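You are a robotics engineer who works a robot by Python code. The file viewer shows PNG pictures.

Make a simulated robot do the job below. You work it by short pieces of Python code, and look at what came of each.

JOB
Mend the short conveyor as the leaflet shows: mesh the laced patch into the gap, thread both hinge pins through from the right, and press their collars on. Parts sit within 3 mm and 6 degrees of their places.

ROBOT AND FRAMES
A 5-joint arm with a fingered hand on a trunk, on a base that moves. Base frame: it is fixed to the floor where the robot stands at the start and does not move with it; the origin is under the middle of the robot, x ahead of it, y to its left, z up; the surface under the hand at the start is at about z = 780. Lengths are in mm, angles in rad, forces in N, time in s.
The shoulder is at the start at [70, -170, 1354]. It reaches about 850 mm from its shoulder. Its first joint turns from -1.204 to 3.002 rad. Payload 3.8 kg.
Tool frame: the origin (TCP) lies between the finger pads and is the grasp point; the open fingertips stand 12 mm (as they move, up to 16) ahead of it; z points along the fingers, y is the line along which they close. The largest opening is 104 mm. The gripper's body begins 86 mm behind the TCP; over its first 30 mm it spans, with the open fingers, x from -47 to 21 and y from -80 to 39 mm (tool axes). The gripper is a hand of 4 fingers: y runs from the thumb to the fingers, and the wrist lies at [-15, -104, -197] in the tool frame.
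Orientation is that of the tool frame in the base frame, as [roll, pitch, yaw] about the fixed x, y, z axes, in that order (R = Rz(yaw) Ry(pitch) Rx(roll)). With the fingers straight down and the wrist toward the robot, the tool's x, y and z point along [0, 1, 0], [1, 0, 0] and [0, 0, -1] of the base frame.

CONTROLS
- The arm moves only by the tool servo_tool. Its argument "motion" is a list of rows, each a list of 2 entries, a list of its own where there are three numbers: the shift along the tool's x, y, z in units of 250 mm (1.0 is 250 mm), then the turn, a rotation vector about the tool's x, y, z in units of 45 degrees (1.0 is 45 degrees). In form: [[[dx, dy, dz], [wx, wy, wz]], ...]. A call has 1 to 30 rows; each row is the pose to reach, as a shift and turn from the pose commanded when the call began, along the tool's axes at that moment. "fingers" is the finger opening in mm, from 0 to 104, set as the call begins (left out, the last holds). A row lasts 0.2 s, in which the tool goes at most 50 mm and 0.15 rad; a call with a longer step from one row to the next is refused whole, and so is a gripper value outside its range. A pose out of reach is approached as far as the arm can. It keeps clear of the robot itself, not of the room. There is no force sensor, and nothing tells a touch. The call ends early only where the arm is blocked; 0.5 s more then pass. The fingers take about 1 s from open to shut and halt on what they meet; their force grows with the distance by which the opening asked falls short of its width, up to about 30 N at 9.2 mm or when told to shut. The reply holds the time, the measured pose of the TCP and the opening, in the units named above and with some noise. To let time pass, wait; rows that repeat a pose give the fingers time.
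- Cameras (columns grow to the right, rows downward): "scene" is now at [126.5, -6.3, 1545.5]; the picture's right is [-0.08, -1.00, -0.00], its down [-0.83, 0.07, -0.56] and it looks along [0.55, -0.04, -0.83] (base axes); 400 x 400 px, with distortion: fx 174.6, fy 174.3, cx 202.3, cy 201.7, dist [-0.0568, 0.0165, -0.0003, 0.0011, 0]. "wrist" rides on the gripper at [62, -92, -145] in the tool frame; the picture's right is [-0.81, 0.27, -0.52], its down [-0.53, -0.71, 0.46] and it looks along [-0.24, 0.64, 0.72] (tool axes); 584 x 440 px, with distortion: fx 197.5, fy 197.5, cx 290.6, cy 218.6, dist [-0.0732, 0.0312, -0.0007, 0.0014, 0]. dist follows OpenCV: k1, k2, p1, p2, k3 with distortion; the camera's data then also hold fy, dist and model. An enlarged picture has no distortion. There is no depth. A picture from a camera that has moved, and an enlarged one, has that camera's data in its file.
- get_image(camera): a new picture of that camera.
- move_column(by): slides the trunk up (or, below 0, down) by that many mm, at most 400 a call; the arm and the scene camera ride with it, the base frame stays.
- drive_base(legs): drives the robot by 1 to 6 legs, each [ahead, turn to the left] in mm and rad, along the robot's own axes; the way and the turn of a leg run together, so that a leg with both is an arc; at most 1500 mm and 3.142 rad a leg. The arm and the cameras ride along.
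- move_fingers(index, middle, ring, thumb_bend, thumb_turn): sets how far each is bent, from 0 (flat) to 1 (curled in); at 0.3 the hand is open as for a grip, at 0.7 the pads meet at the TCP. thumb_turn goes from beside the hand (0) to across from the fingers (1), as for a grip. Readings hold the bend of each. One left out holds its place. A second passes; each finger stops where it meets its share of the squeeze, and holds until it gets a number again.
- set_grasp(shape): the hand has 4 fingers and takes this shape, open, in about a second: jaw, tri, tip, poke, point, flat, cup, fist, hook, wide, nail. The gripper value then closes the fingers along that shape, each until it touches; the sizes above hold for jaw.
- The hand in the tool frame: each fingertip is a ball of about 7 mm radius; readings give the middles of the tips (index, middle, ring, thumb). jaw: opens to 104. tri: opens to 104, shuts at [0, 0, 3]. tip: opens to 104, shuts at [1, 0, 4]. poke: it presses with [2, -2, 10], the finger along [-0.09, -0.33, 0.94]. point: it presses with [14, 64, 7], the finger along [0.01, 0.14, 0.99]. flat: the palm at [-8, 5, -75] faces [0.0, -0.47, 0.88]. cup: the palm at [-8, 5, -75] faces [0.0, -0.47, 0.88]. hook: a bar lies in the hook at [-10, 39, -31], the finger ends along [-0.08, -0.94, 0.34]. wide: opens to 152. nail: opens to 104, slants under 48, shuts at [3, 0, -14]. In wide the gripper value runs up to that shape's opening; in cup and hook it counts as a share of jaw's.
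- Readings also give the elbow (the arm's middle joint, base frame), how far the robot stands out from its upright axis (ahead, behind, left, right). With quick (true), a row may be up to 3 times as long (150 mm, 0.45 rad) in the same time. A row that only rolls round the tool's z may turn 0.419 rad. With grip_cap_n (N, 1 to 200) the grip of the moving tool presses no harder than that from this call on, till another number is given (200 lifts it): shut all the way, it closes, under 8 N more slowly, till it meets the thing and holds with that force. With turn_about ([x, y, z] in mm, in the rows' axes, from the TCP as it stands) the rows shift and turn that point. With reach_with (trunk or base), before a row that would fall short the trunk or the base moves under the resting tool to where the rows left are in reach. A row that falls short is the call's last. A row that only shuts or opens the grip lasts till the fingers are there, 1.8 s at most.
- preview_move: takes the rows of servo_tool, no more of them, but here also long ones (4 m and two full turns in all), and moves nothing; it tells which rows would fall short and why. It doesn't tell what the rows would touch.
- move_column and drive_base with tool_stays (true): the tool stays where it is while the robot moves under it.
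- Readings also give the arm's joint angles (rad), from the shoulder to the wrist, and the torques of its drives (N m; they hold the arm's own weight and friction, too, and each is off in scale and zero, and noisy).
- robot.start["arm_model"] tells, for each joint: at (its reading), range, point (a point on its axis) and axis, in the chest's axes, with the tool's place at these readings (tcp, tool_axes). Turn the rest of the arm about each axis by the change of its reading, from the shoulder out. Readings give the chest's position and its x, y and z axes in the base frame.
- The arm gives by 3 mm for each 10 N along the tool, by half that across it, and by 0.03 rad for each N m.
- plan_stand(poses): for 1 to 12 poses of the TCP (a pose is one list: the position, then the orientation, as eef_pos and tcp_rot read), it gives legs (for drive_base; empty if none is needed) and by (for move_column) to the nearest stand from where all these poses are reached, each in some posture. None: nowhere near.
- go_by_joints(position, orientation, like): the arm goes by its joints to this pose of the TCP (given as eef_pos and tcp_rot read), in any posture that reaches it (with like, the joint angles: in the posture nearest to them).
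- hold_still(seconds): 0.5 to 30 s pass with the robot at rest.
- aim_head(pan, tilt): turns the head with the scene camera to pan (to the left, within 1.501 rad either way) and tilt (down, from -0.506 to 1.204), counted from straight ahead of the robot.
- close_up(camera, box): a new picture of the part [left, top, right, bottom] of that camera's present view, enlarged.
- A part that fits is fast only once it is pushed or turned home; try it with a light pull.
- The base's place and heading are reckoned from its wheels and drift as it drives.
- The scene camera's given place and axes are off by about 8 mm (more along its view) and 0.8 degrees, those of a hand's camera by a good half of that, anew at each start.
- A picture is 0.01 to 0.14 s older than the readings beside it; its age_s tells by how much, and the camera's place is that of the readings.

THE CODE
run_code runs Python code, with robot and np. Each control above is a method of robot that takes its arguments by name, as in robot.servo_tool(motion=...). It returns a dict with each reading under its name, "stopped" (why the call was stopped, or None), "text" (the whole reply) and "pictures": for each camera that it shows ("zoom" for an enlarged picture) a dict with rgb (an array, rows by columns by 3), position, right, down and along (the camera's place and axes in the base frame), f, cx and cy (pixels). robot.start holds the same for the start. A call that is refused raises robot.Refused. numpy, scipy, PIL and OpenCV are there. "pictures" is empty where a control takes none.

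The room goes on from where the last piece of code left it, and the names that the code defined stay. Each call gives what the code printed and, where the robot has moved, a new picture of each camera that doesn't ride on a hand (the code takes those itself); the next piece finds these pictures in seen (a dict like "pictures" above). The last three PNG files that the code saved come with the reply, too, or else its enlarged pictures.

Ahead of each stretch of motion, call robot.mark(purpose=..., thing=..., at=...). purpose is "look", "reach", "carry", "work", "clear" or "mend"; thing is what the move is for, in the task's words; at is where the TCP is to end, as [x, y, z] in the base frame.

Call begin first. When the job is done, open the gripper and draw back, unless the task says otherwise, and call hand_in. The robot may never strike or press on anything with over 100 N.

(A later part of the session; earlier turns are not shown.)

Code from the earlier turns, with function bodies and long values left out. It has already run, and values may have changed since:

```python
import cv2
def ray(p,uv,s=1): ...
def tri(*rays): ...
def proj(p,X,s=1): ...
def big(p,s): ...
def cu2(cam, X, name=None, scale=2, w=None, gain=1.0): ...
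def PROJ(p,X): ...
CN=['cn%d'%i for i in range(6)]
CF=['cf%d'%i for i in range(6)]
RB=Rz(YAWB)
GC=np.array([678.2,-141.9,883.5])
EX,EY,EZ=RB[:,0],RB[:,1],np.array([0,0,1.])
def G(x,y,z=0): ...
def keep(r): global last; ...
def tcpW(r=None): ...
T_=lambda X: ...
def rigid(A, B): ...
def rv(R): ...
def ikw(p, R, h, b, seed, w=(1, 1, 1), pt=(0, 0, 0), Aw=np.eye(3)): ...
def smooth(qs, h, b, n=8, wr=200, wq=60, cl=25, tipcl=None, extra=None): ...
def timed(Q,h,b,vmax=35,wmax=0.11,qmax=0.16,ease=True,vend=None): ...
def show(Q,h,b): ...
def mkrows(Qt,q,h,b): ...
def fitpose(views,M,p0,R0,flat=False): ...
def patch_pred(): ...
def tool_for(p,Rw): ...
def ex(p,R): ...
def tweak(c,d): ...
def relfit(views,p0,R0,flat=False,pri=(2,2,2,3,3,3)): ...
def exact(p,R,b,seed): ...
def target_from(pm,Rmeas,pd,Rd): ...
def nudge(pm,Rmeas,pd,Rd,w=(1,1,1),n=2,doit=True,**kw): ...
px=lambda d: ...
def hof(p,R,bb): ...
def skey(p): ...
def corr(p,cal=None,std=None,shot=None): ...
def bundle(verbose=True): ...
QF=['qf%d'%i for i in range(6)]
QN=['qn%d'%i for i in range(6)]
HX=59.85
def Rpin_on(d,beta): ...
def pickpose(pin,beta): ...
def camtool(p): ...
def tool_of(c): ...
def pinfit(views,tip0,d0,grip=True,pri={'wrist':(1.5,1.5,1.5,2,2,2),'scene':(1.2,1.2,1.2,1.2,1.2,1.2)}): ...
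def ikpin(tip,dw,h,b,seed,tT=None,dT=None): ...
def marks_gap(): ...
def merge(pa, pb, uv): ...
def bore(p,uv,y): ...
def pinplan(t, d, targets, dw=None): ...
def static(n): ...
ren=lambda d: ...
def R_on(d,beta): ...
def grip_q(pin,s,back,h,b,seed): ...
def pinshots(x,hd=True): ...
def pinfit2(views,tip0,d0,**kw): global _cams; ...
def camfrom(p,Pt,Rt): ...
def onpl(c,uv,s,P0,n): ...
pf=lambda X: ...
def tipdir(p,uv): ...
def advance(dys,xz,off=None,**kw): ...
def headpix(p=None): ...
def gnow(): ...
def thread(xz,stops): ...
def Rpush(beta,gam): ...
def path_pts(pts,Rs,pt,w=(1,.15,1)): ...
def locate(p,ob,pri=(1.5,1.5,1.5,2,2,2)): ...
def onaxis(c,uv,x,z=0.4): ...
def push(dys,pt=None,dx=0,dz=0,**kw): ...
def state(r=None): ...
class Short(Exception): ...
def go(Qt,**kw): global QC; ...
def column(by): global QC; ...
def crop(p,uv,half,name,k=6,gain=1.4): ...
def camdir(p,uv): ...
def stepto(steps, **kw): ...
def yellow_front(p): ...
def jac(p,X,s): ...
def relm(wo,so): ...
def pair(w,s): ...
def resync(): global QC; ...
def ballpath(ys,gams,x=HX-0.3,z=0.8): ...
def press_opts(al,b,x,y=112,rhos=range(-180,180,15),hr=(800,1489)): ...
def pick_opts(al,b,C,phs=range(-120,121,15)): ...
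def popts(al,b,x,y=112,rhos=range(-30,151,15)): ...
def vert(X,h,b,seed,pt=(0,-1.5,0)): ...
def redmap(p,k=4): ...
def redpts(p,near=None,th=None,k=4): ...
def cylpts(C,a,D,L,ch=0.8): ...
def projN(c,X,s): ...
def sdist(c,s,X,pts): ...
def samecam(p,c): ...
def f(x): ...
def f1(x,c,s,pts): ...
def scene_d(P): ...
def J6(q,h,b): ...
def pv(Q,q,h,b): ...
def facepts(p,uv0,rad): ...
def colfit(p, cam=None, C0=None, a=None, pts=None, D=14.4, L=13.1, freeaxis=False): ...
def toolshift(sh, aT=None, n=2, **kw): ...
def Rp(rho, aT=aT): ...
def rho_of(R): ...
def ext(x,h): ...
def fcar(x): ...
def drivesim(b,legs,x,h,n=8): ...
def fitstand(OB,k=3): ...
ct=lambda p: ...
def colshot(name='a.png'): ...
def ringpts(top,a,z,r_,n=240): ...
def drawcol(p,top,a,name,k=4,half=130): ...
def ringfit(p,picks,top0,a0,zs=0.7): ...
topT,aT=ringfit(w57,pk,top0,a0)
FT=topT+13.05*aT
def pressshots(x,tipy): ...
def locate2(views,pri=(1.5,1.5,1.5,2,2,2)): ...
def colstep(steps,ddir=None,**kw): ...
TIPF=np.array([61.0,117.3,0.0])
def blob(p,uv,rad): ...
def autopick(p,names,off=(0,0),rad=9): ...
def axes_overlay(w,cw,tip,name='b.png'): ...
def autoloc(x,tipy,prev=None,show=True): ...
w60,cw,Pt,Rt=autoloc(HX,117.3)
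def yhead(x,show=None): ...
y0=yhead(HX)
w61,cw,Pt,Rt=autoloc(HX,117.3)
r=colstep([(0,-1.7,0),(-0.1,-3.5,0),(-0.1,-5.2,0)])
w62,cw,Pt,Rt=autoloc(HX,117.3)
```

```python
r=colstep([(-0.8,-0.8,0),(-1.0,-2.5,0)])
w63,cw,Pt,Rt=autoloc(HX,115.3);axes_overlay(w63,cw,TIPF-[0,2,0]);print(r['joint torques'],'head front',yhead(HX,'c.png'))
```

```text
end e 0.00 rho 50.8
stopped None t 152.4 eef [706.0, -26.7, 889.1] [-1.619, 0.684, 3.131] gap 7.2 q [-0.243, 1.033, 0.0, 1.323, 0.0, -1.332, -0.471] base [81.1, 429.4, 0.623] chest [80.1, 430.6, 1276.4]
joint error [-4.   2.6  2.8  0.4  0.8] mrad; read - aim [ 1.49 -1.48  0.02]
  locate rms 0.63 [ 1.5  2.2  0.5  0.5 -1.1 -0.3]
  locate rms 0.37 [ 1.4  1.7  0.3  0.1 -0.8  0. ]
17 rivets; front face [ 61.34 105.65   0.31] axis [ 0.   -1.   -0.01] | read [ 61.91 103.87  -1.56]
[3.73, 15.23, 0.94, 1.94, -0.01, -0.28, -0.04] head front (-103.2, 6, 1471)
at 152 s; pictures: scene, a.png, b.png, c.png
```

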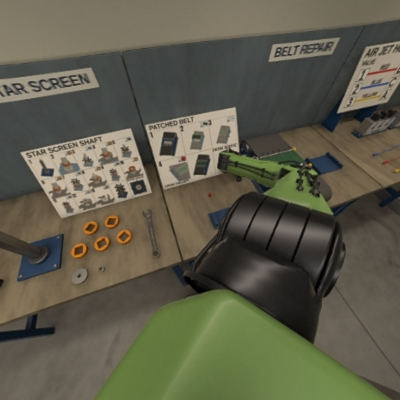

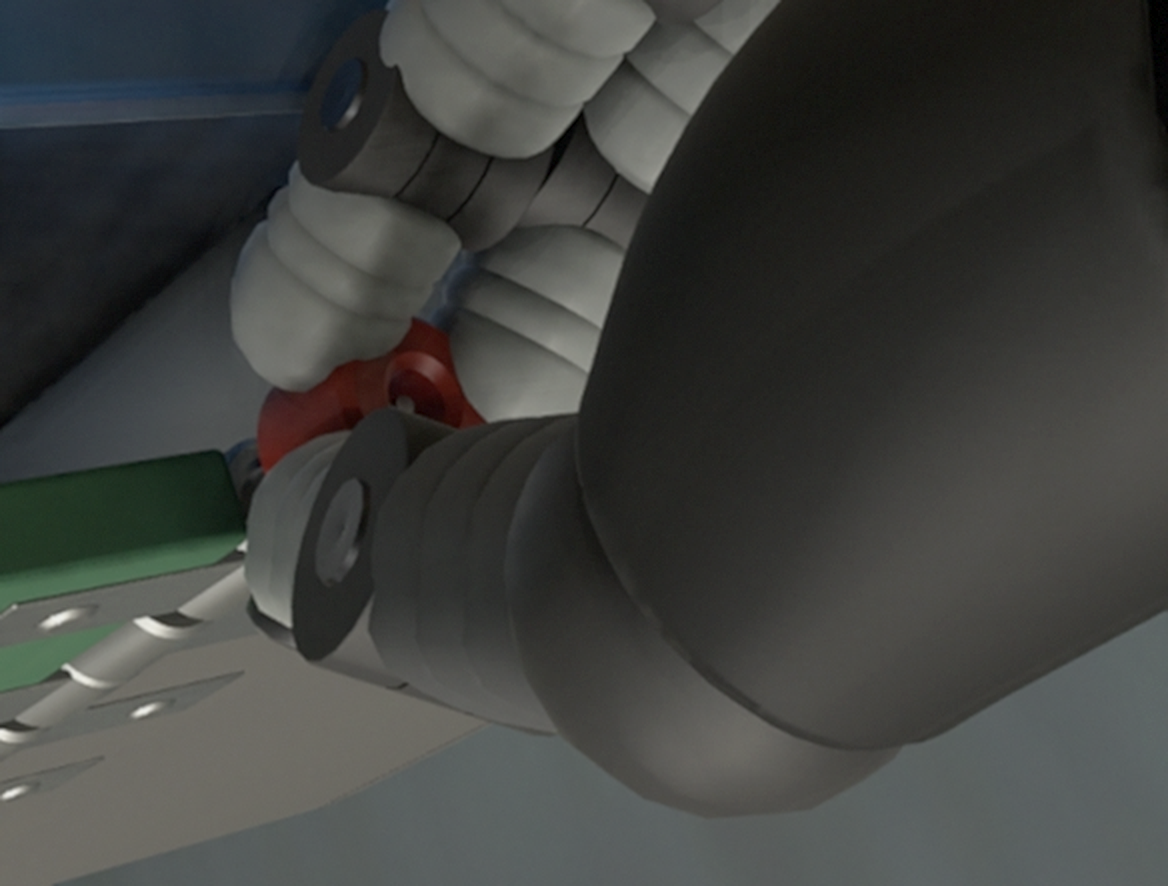

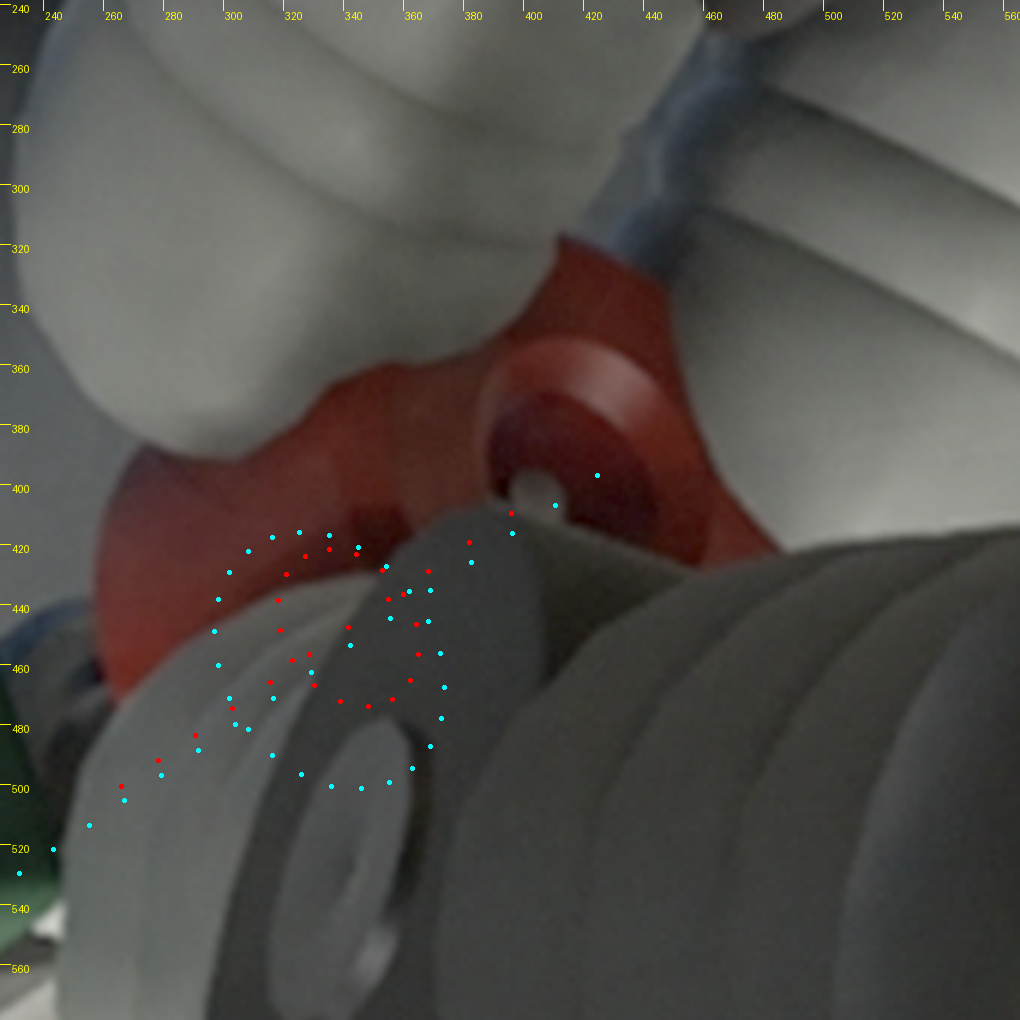

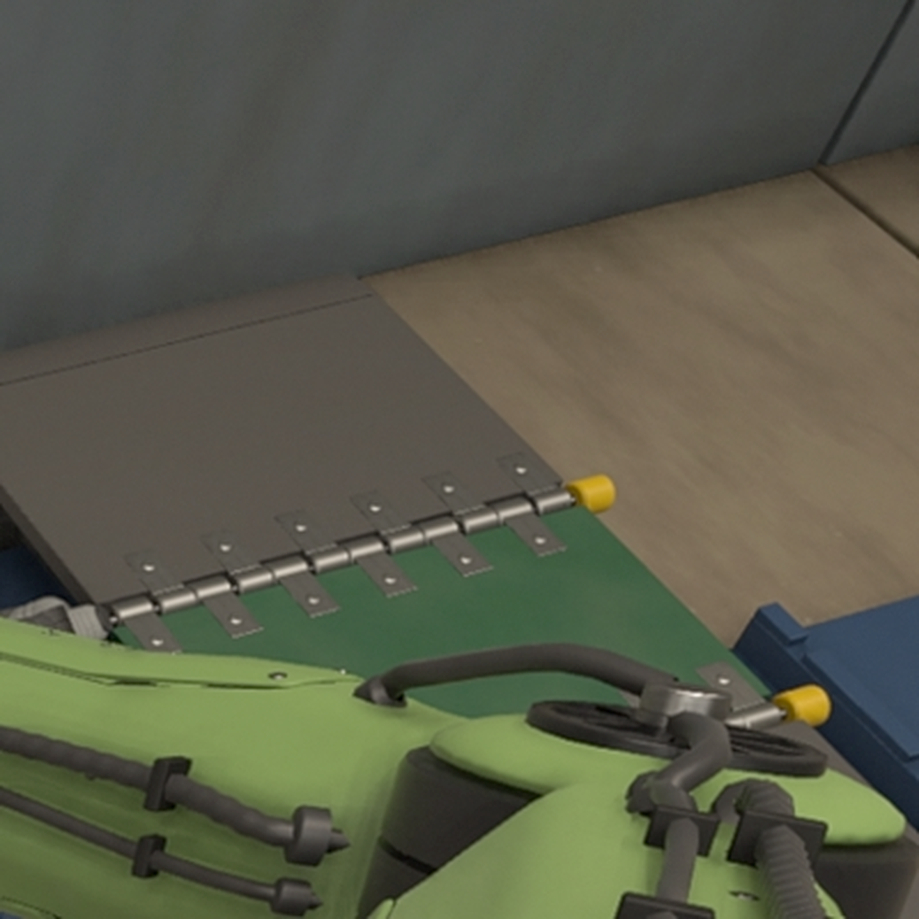

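```python
def tipdepth(w,uv):
    c=ct(w);X,e=tri(ray(c,uv,2),(topT,aT));return round(float((X-topT)@aT),2),round(e[0]*2,2)
print('tip below back face',tipdepth(w63,(405,404)))
r=colstep([(-0.2,-1.4,0),(-0.3,-2.8,0)])
w64,cw,Pt,Rt=autoloc(HX,115.3);axes_overlay(w64,cw,TIPF-[0,2,0]);print(r['joint torques'],r['fingertips'],'head front',yhead(HX,'c.png'))
```

```text
tip below back face (2.35, 0.42)
end e 0.00 rho 50.3
stopped None t 153.1 eef [703.3, -29.3, 888.9] [-1.616, 0.69, 3.133] gap 7.6 q [-0.255, 1.038, 0.0, 1.321, 0.0, -1.323, -0.456] base [81.1, 429.4, 0.623] chest [79.8, 430.7, 1276.4]
joint error [-5.7  2.3  2.1  0.1 -0.3] mrad; read - aim [-0.55 -1.35 -0.17]
  locate rms 1.28 [ 1.2  1.   1.4 -1.2  0.7  0.7]
  locate rms 0.40 [ 1.2  1.7  1.8  0.4 -1.2  0.1]
17 rivets; front face [ 60.37 102.24   0.15] axis [ 0. -1. -0.] | read [ 59.26 101.23  -1.73]
[3.65, 15.17, 1.21, 1.3, -0.03, -0.11, -0.04] [[9.1, 6.7, 3.0], [-10.3, 8.1, 2.5], [-24.6, -3.9, -66.1], [0.6, -8.7, 1.9]] head front (-103.71, 6, 1485)
at 153 s; pictures: scene, a.png, b.png, c.png
```

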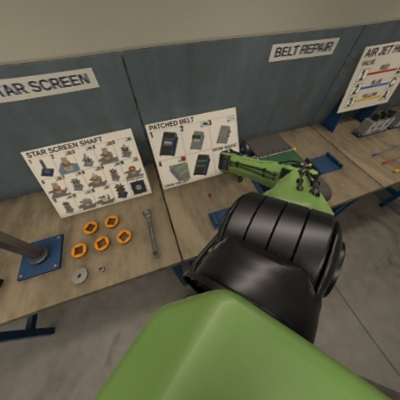

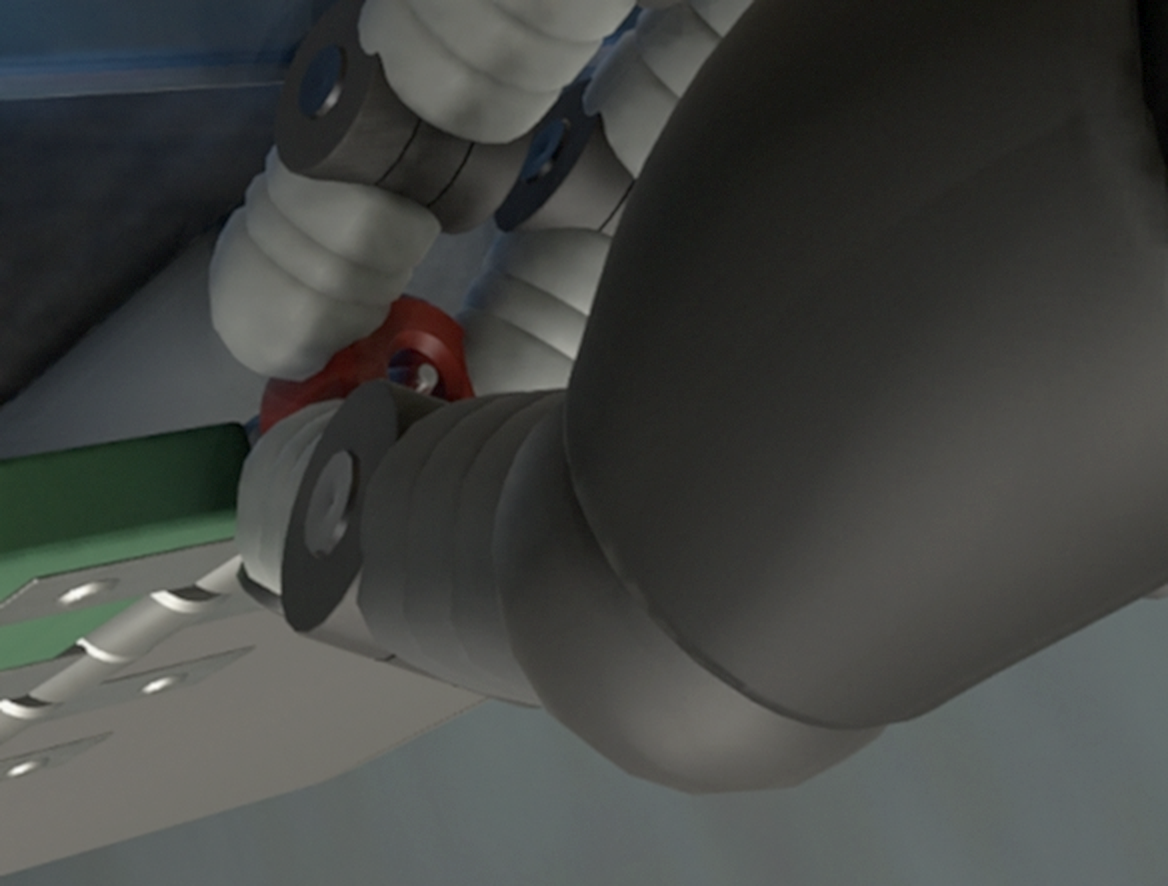

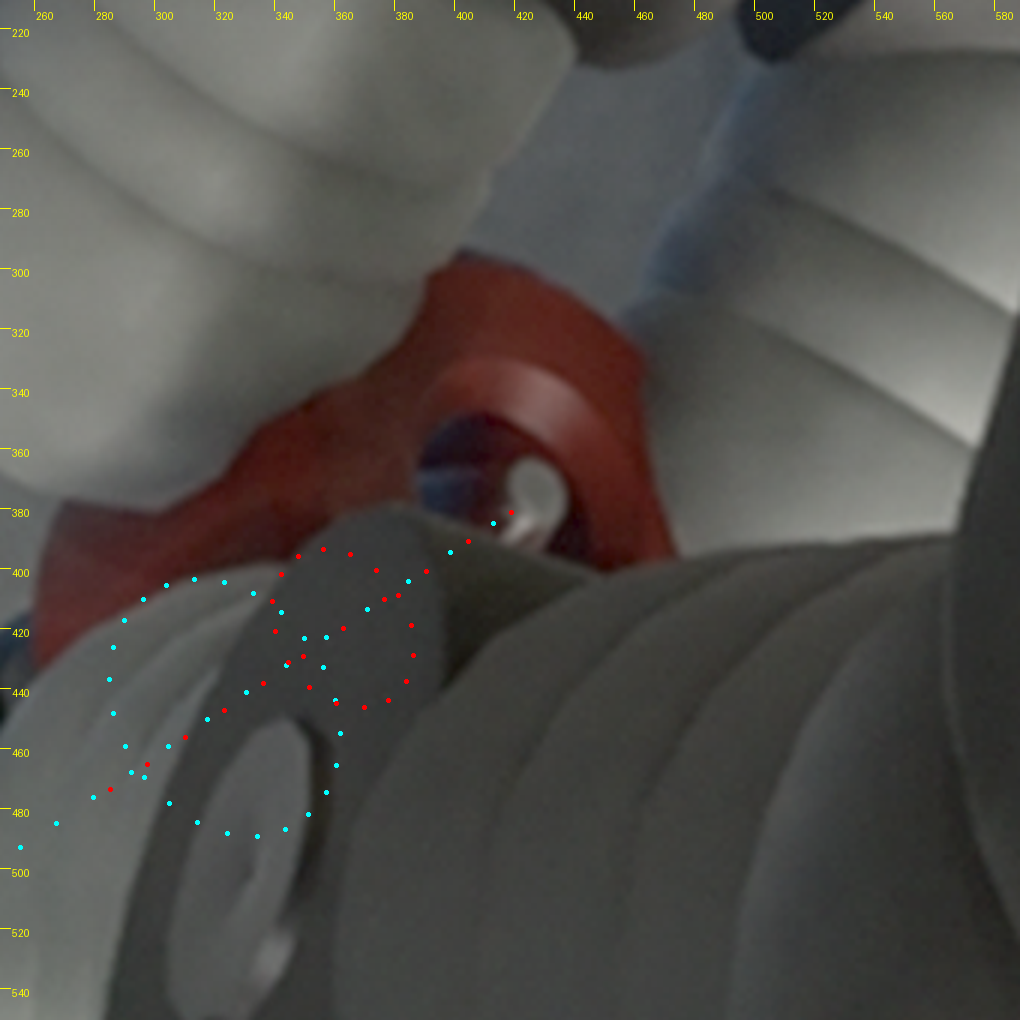

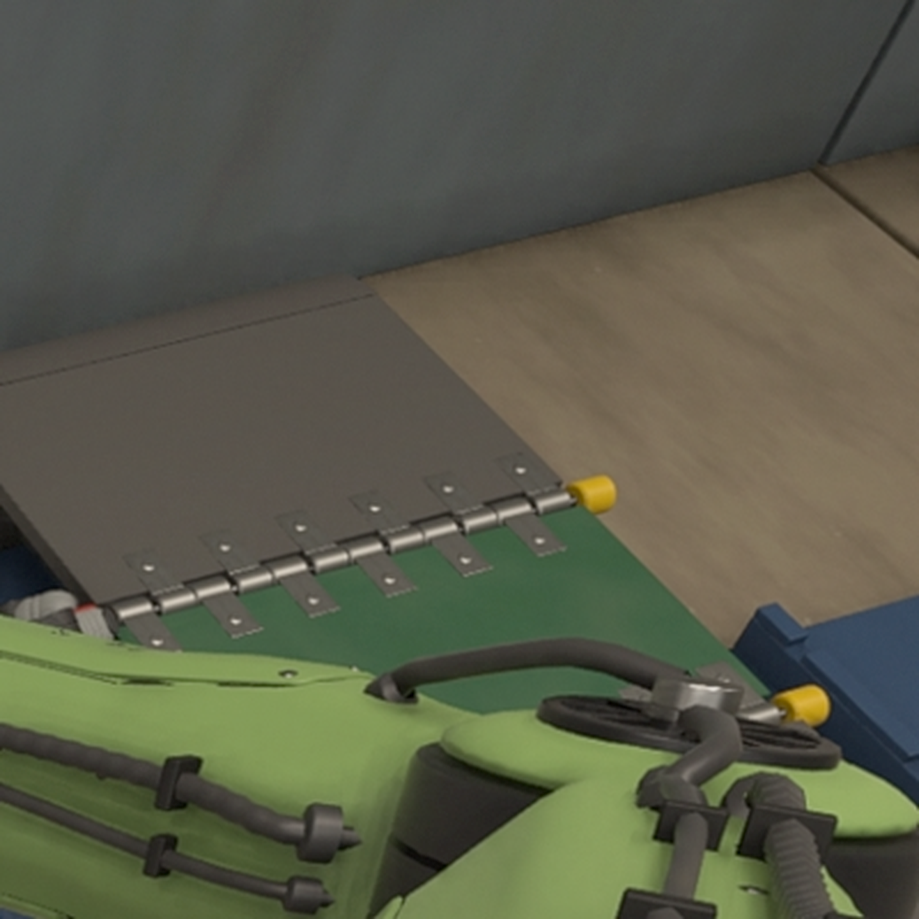

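```python
w64c=colshot();print(drawcol(w64c,topT,aT,'a.png'))
print(last['text'])
```

```text
(454, 328)
time_s: 153.1
eef_pos: [703.3, -29.3, 888.9]
tcp_rot: [-1.616, 0.69, 3.133]
finger_gap: 7.6
shape: tri
bend: [0.7, 0.7, 1.0, 0.67, 1.0]
fingertips: [[9.1, 6.7, 3.0], [-10.3, 8.1, 2.5], [-24.6, -3.9, -66.1], [0.6, -8.7, 1.9]]
joint angles: [-0.255, 1.038, 0.0, 1.321, 0.0, -1.323, -0.456]
joint torques: [3.65, 15.17, 1.21, 1.3, -0.03, -0.11, -0.04]
elbow: [394.8, 86.1, 1100.2]
joints allow a turn about the tool's z of: [0.0, 0.0]
trunk travel left (down, up): [-729.0, 211.0]
robot x, y, heading: [81.1, 429.4, 0.623]
stands out: [349.0, 272.0, 309.0, 760.0]
chest position: [79.8, 430.7, 1276.4]
chest axes: [[0.8105, 0.5858, 0.0002], [-0.5858, 0.8105, 0.0002], [-0.0001, -0.0002, 1.0]]
head pan, tilt: [-0.977, 0.981]
at 153 s; pictures: a.png
```

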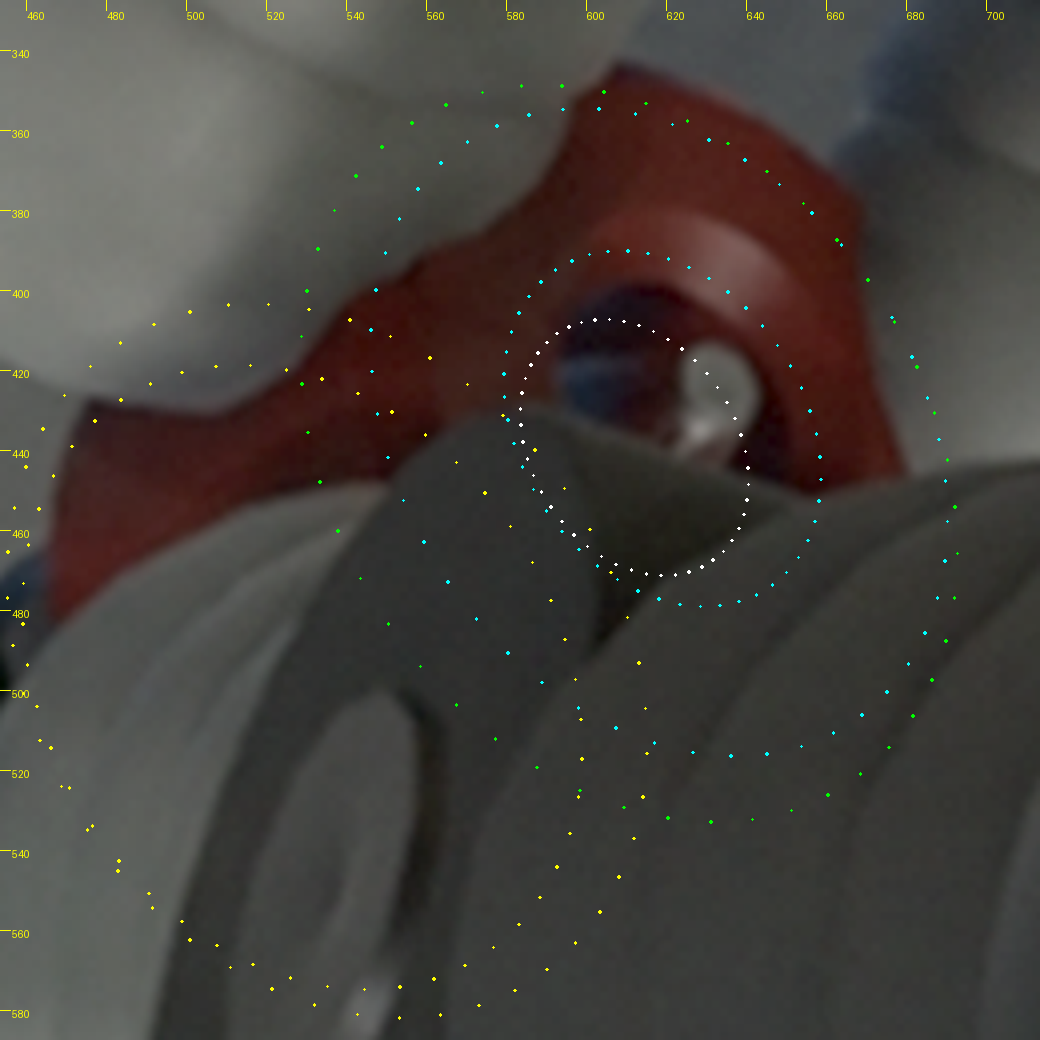

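```python
r=colstep([(0,-0.8,0),(0,-1.6,0)])
w65,cw,Pt,Rt=autoloc(HX,115.3);print(r['joint torques'],r['fingertips'],'head front',yhead(HX,'c.png'))
w65c=colshot();print(drawcol(w65c,topT,aT,'b.png'))
```

```text
end e 0.00 rho 50.0
stopped None t 153.8 eef [703.5, -31.1, 890.6] [-1.616, 0.697, 3.133] gap 7.6 q [-0.264, 1.044, 0.0, 1.325, 0.0, -1.321, -0.443] base [81.1, 429.4, 0.623] chest [80.2, 430.8, 1276.4]
joint error [-10.2   5.6   7.9  -3.3   5.2] mrad; read - aim [-0.73 -1.64  1.54]
  locate rms 1.30 [ 1.4  0.7  0.7 -2.1  0.5  0.6]
  locate rms 0.39 [ 1.4  1.3  1.2 -0.4 -1.4 -0. ]
17 rivets; front face [ 60.14 101.26   0.89] axis [ 0.01 -1.   -0.  ] | read [59.5  99.43 -0.01]
[3.47, 14.71, 1.15, 1.72, 0.01, -0.32, -0.04] [[9.1, 6.7, 3.0], [-8.9, 9.9, 3.2], [-24.6, -3.9, -66.1], [0.6, -8.7, 1.9]] head front (-103.96, 6, 1509)
(454, 328)
at 154 s; pictures: scene, a.png, c.png, b.png
```

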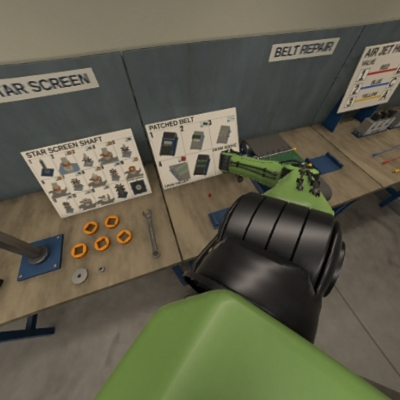

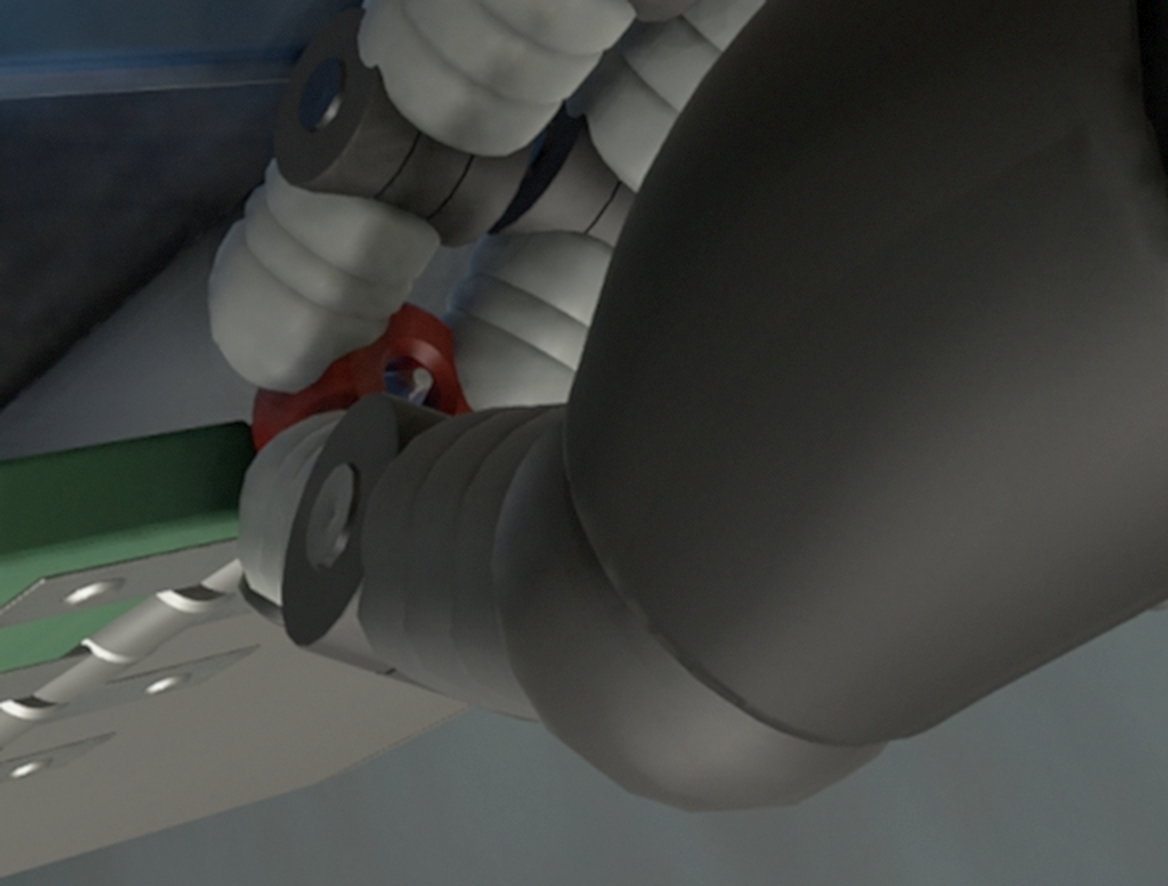

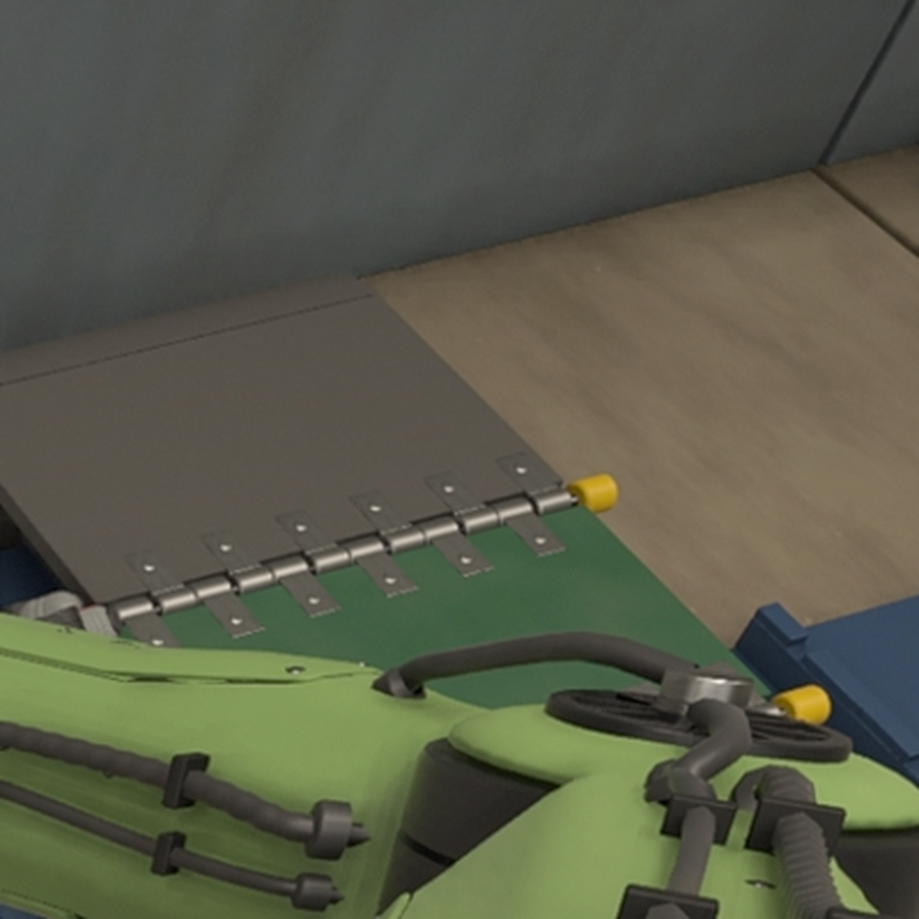

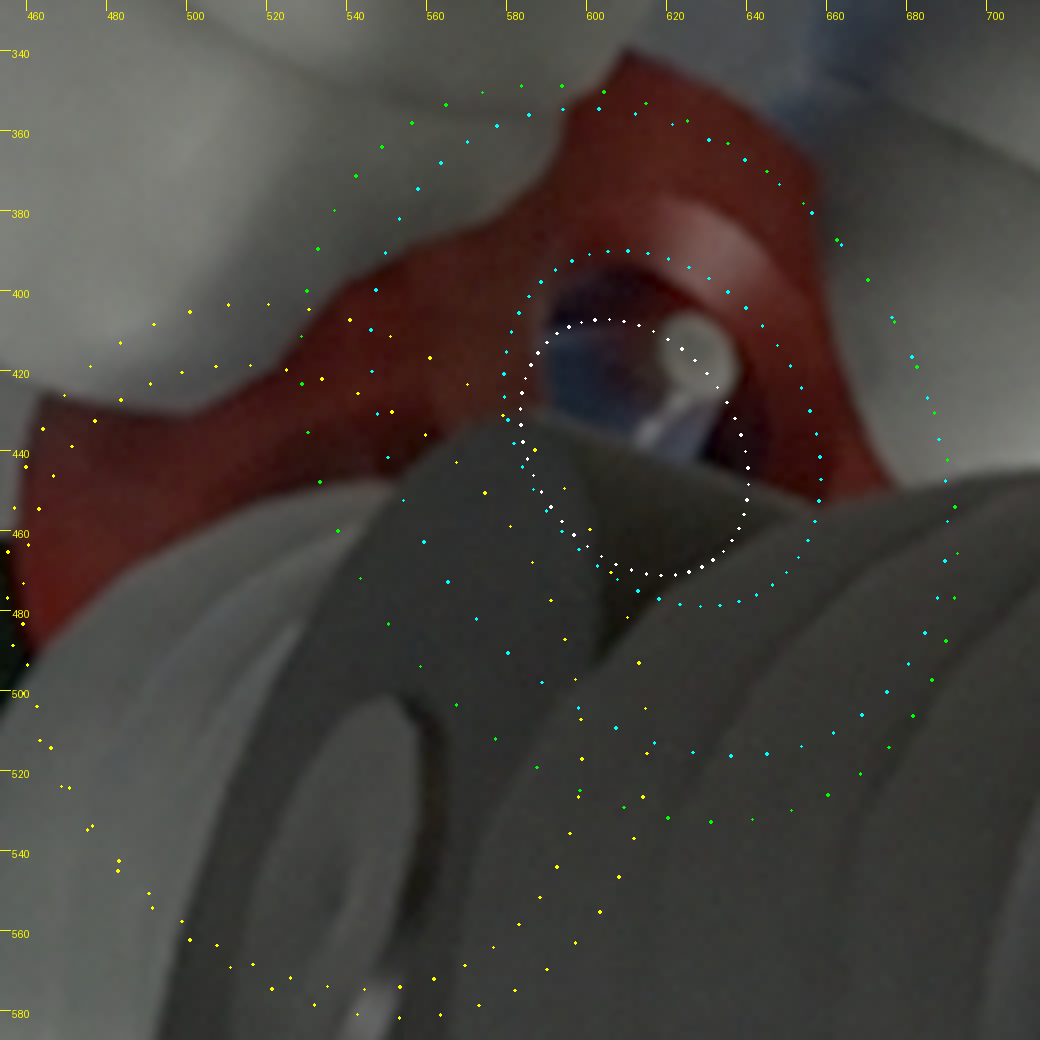

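```python
def headedge(x):
    # y of the head's front, from the far end of its yellow outline (not hidden by the belt)
    p=cu2('scene',G(x,-70,1),None,2.3,w=66,gain=1.25)
    names=[n for n in (CF+QF if x>0 else CN+QN) if n[-1] in '345'];ob=autopick(p,names,(0,0),7)
    a=cv2.GaussianBlur(np.asarray(big(p,2.3),np.float32),(0,0),1.0);m=((a[...,0]>60)&(a[...,2]<0.5*a[...,0])&(a[...,1]>0.6*a[...,0])).astype(np.uint8)
    n,lab,stt,cen=cv2.connectedComponentsWithStats(m);uv0=PROJ(p,G(x,-106,1));ks=[k for k in range(1,n) if stt[k,4]>150]
    if not ks or not ob: return None
    k=min(ks,key=lambda k:np.linalg.norm(cen[k]-uv0));ds=np.array([ob[n_]-PROJ(p,static(n_)) for n_ in ob]);off=np.median(ds,0)
    ex=PROJ(p,G(x,-107,1))-uv0;yy,xx=np.nonzero(lab==k);t=np.sort((np.c_[xx,yy]-off-uv0)@ex/(ex@ex))[-25:].mean()
    cc=corr(p);Xs=projN(cc,cylpts(G(x,-106,1),EY,13.9,13.3),2.3);t0=((Xs-uv0)@ex/(ex@ex)).max()
    return round(float(-106+6.65-(t-t0+0.5)),2),len(ob)
print('head front',headedge(HX),headedge(HX),'near',headedge(-HX))
r=colstep([(0.3,1.5,-0.1),(0.5,3,-0.2),(0.6,4.5,-0.2)])
w66,cw,Pt,Rt=autoloc(HX,115.3);print(r['joint torques'],r['fingertips'],'head front',yhead(HX,'c.png'),headedge(HX))
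w66c=colshot();print(drawcol(w66c,topT,aT,'b.png'))
```

```text
head front (-102.1, 6) (-102.12, 6) near (-101.15, 2)
end e 0.00 rho 51.0
stopped None t 154.7 eef [703.9, -26.6, 888.1] [-1.617, 0.682, 3.13] gap 7.6 q [-0.244, 1.031, 0.0, 1.321, 0.0, -1.332, -0.469] base [81.1, 429.4, 0.621] chest [80.0, 430.7, 1276.4]
joint error [-8.4  2.1  3.4  0.3  7.8] mrad; read - aim [-0.76 -1.45 -0.79]
  locate rms 0.45 [ 1.   1.4  2.  -1.6 -2.  -0.9]
17 rivets; front face [ 60.75 105.18   0.11] axis [ 0.   -1.   -0.01] | read [ 59.77 103.94  -2.55]
[4.3, 13.33, 1.28, 2.22, 0.01, -0.1, -0.03] [[9.3, 5.4, 2.7], [-8.9, 9.9, 3.2], [-24.6, -3.9, -66.1], [-0.1, -9.2, 2.4]] head front (-102.47, 6, 1410) (-100.17, 6)
(454, 328)
at 155 s; pictures: scene, a.png, c.png, b.png
```

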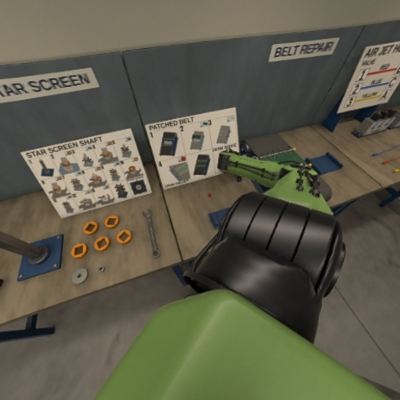

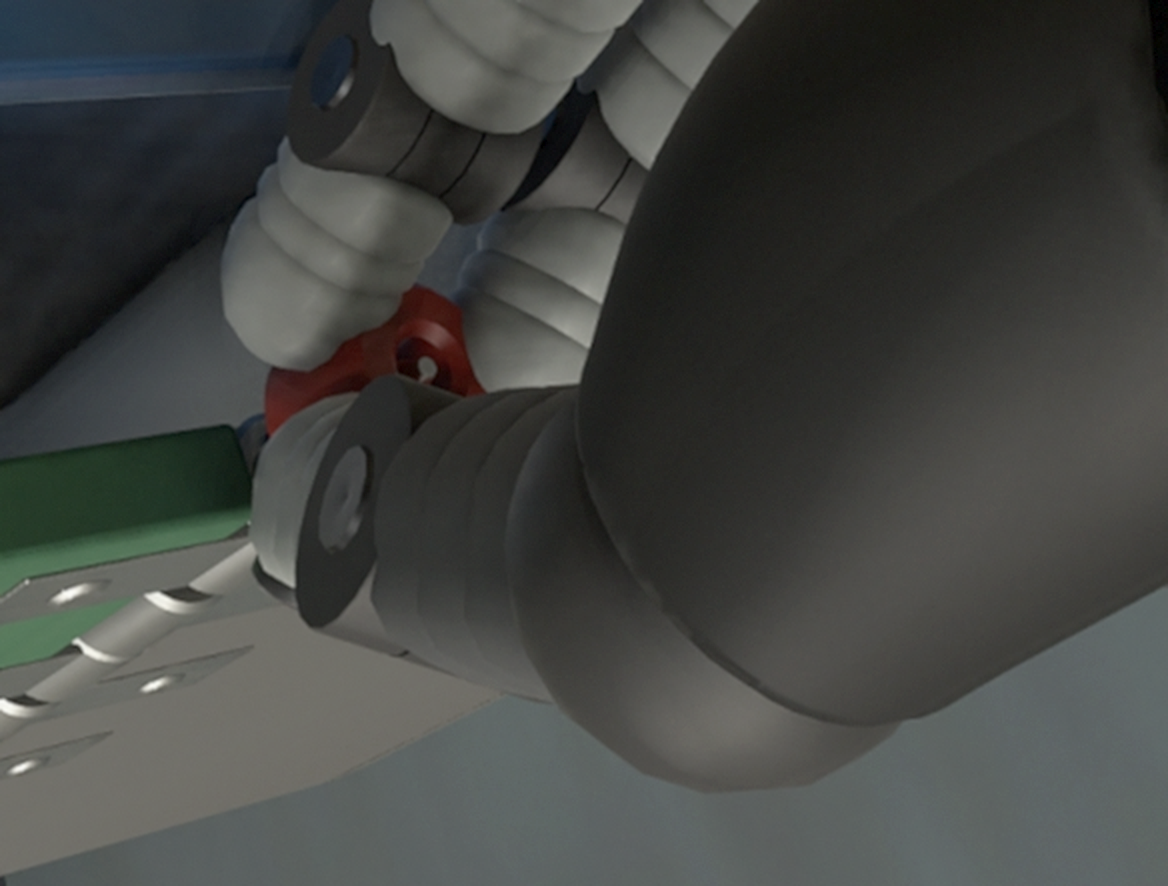

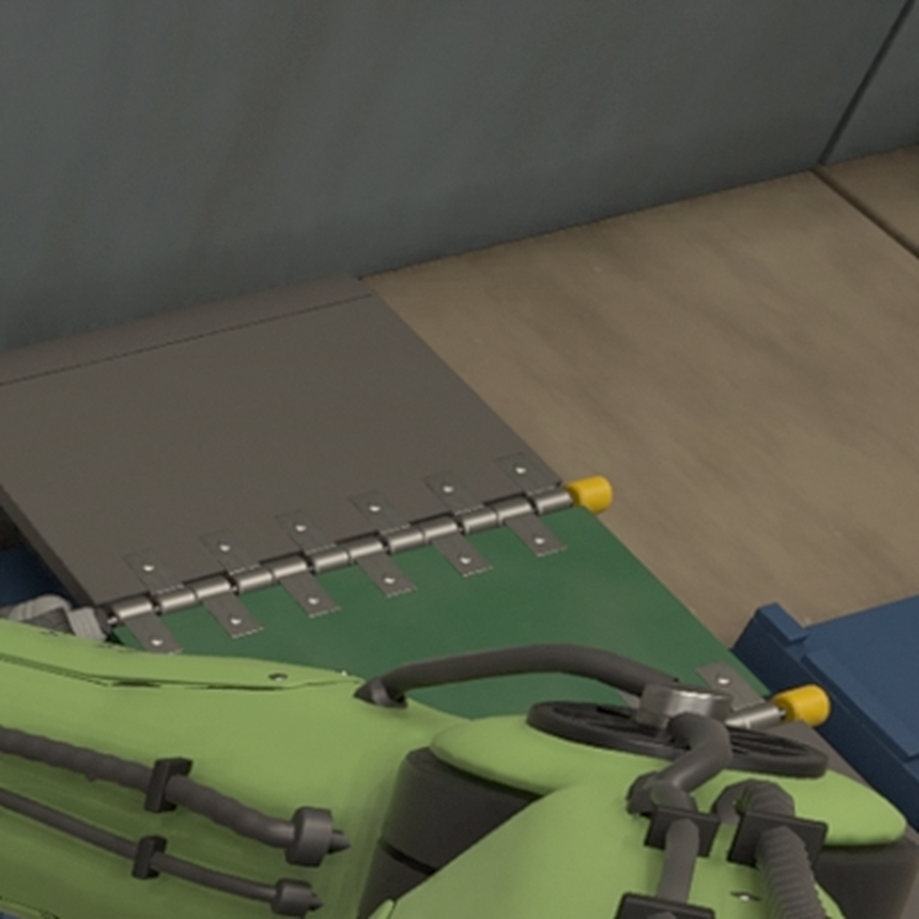

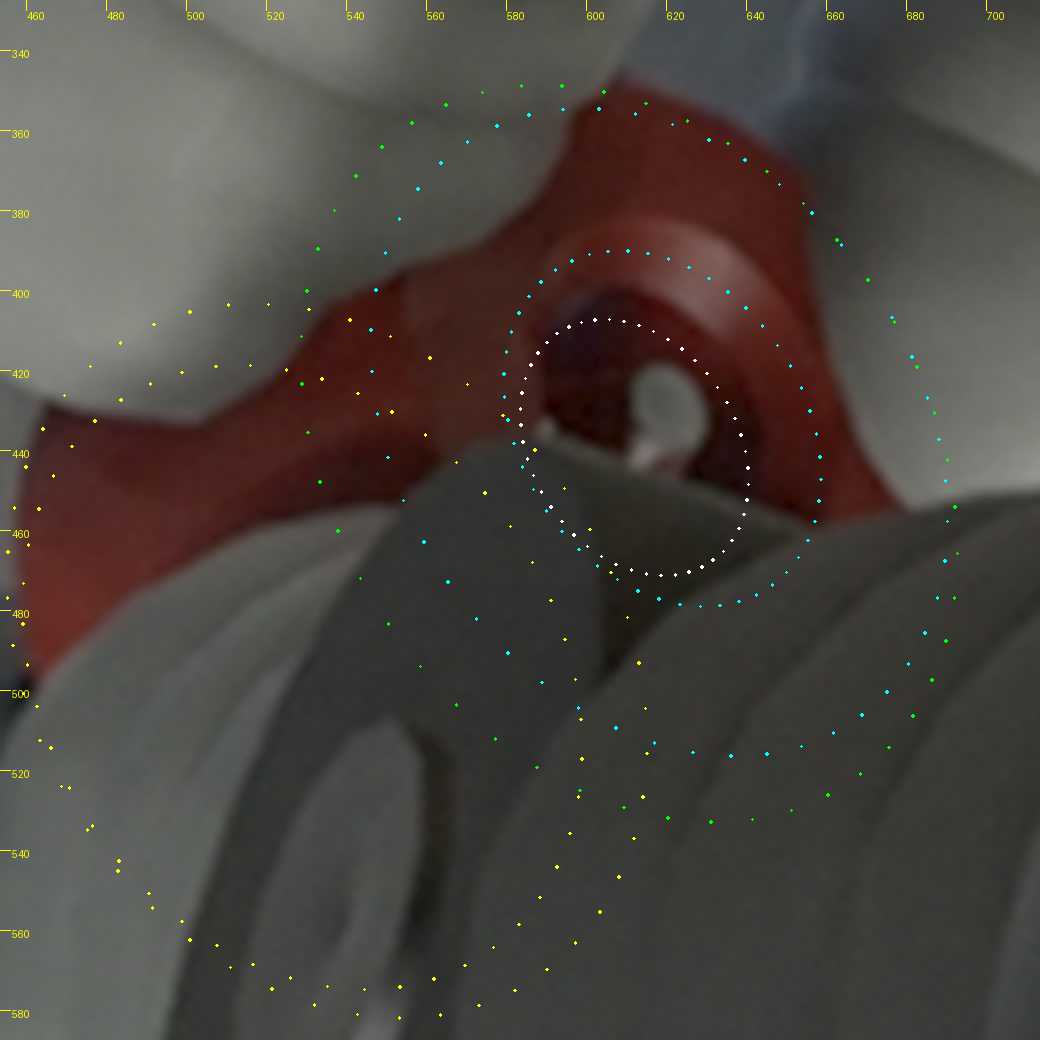

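```python
r=colstep([(0,-1.2,0),(0,-2.5,0.1),(0,-3.8,0.1)])
w67,cw,Pt,Rt=autoloc(HX,115.3);print(r['joint torques'],r['fingertips'],'head front',yhead(HX,'c.png'),headedge(HX))
w67c=colshot();print(drawcol(w67c,topT,aT,'b.png'))
```

```text
end e 0.00 rho 50.3
stopped None t 155.5 eef [704.4, -28.9, 890.7] [-1.617, 0.691, 3.131] gap 7.5 q [-0.25, 1.037, 0.0, 1.319, 0.0, -1.323, -0.459] base [81.1, 429.4, 0.623] chest [79.7, 430.9, 1276.4]
joint error [-2.9  1.4  5.  -3.6 -1.3] mrad; read - aim [ 0.05 -0.29  1.73]
  locate rms 0.41 [ 1.4  2.2  1.1  0.2 -0.1  0.8]
17 rivets; front face [ 61.1  102.9    0.88] axis [ 0. -1. -0.] | read [ 60.34 101.64   0.07]
[3.88, 15.74, 1.34, 1.57, 0.01, -0.02, -0.11] [[9.3, 5.4, 2.7], [-8.9, 9.9, 3.2], [-24.6, -3.9, -66.1], [-0.1, -9.2, 2.4]] head front (-102.61, 6, 1405) (-100.17, 6)
(454, 328)
at 156 s; pictures: scene, a.png, c.png, b.png
```

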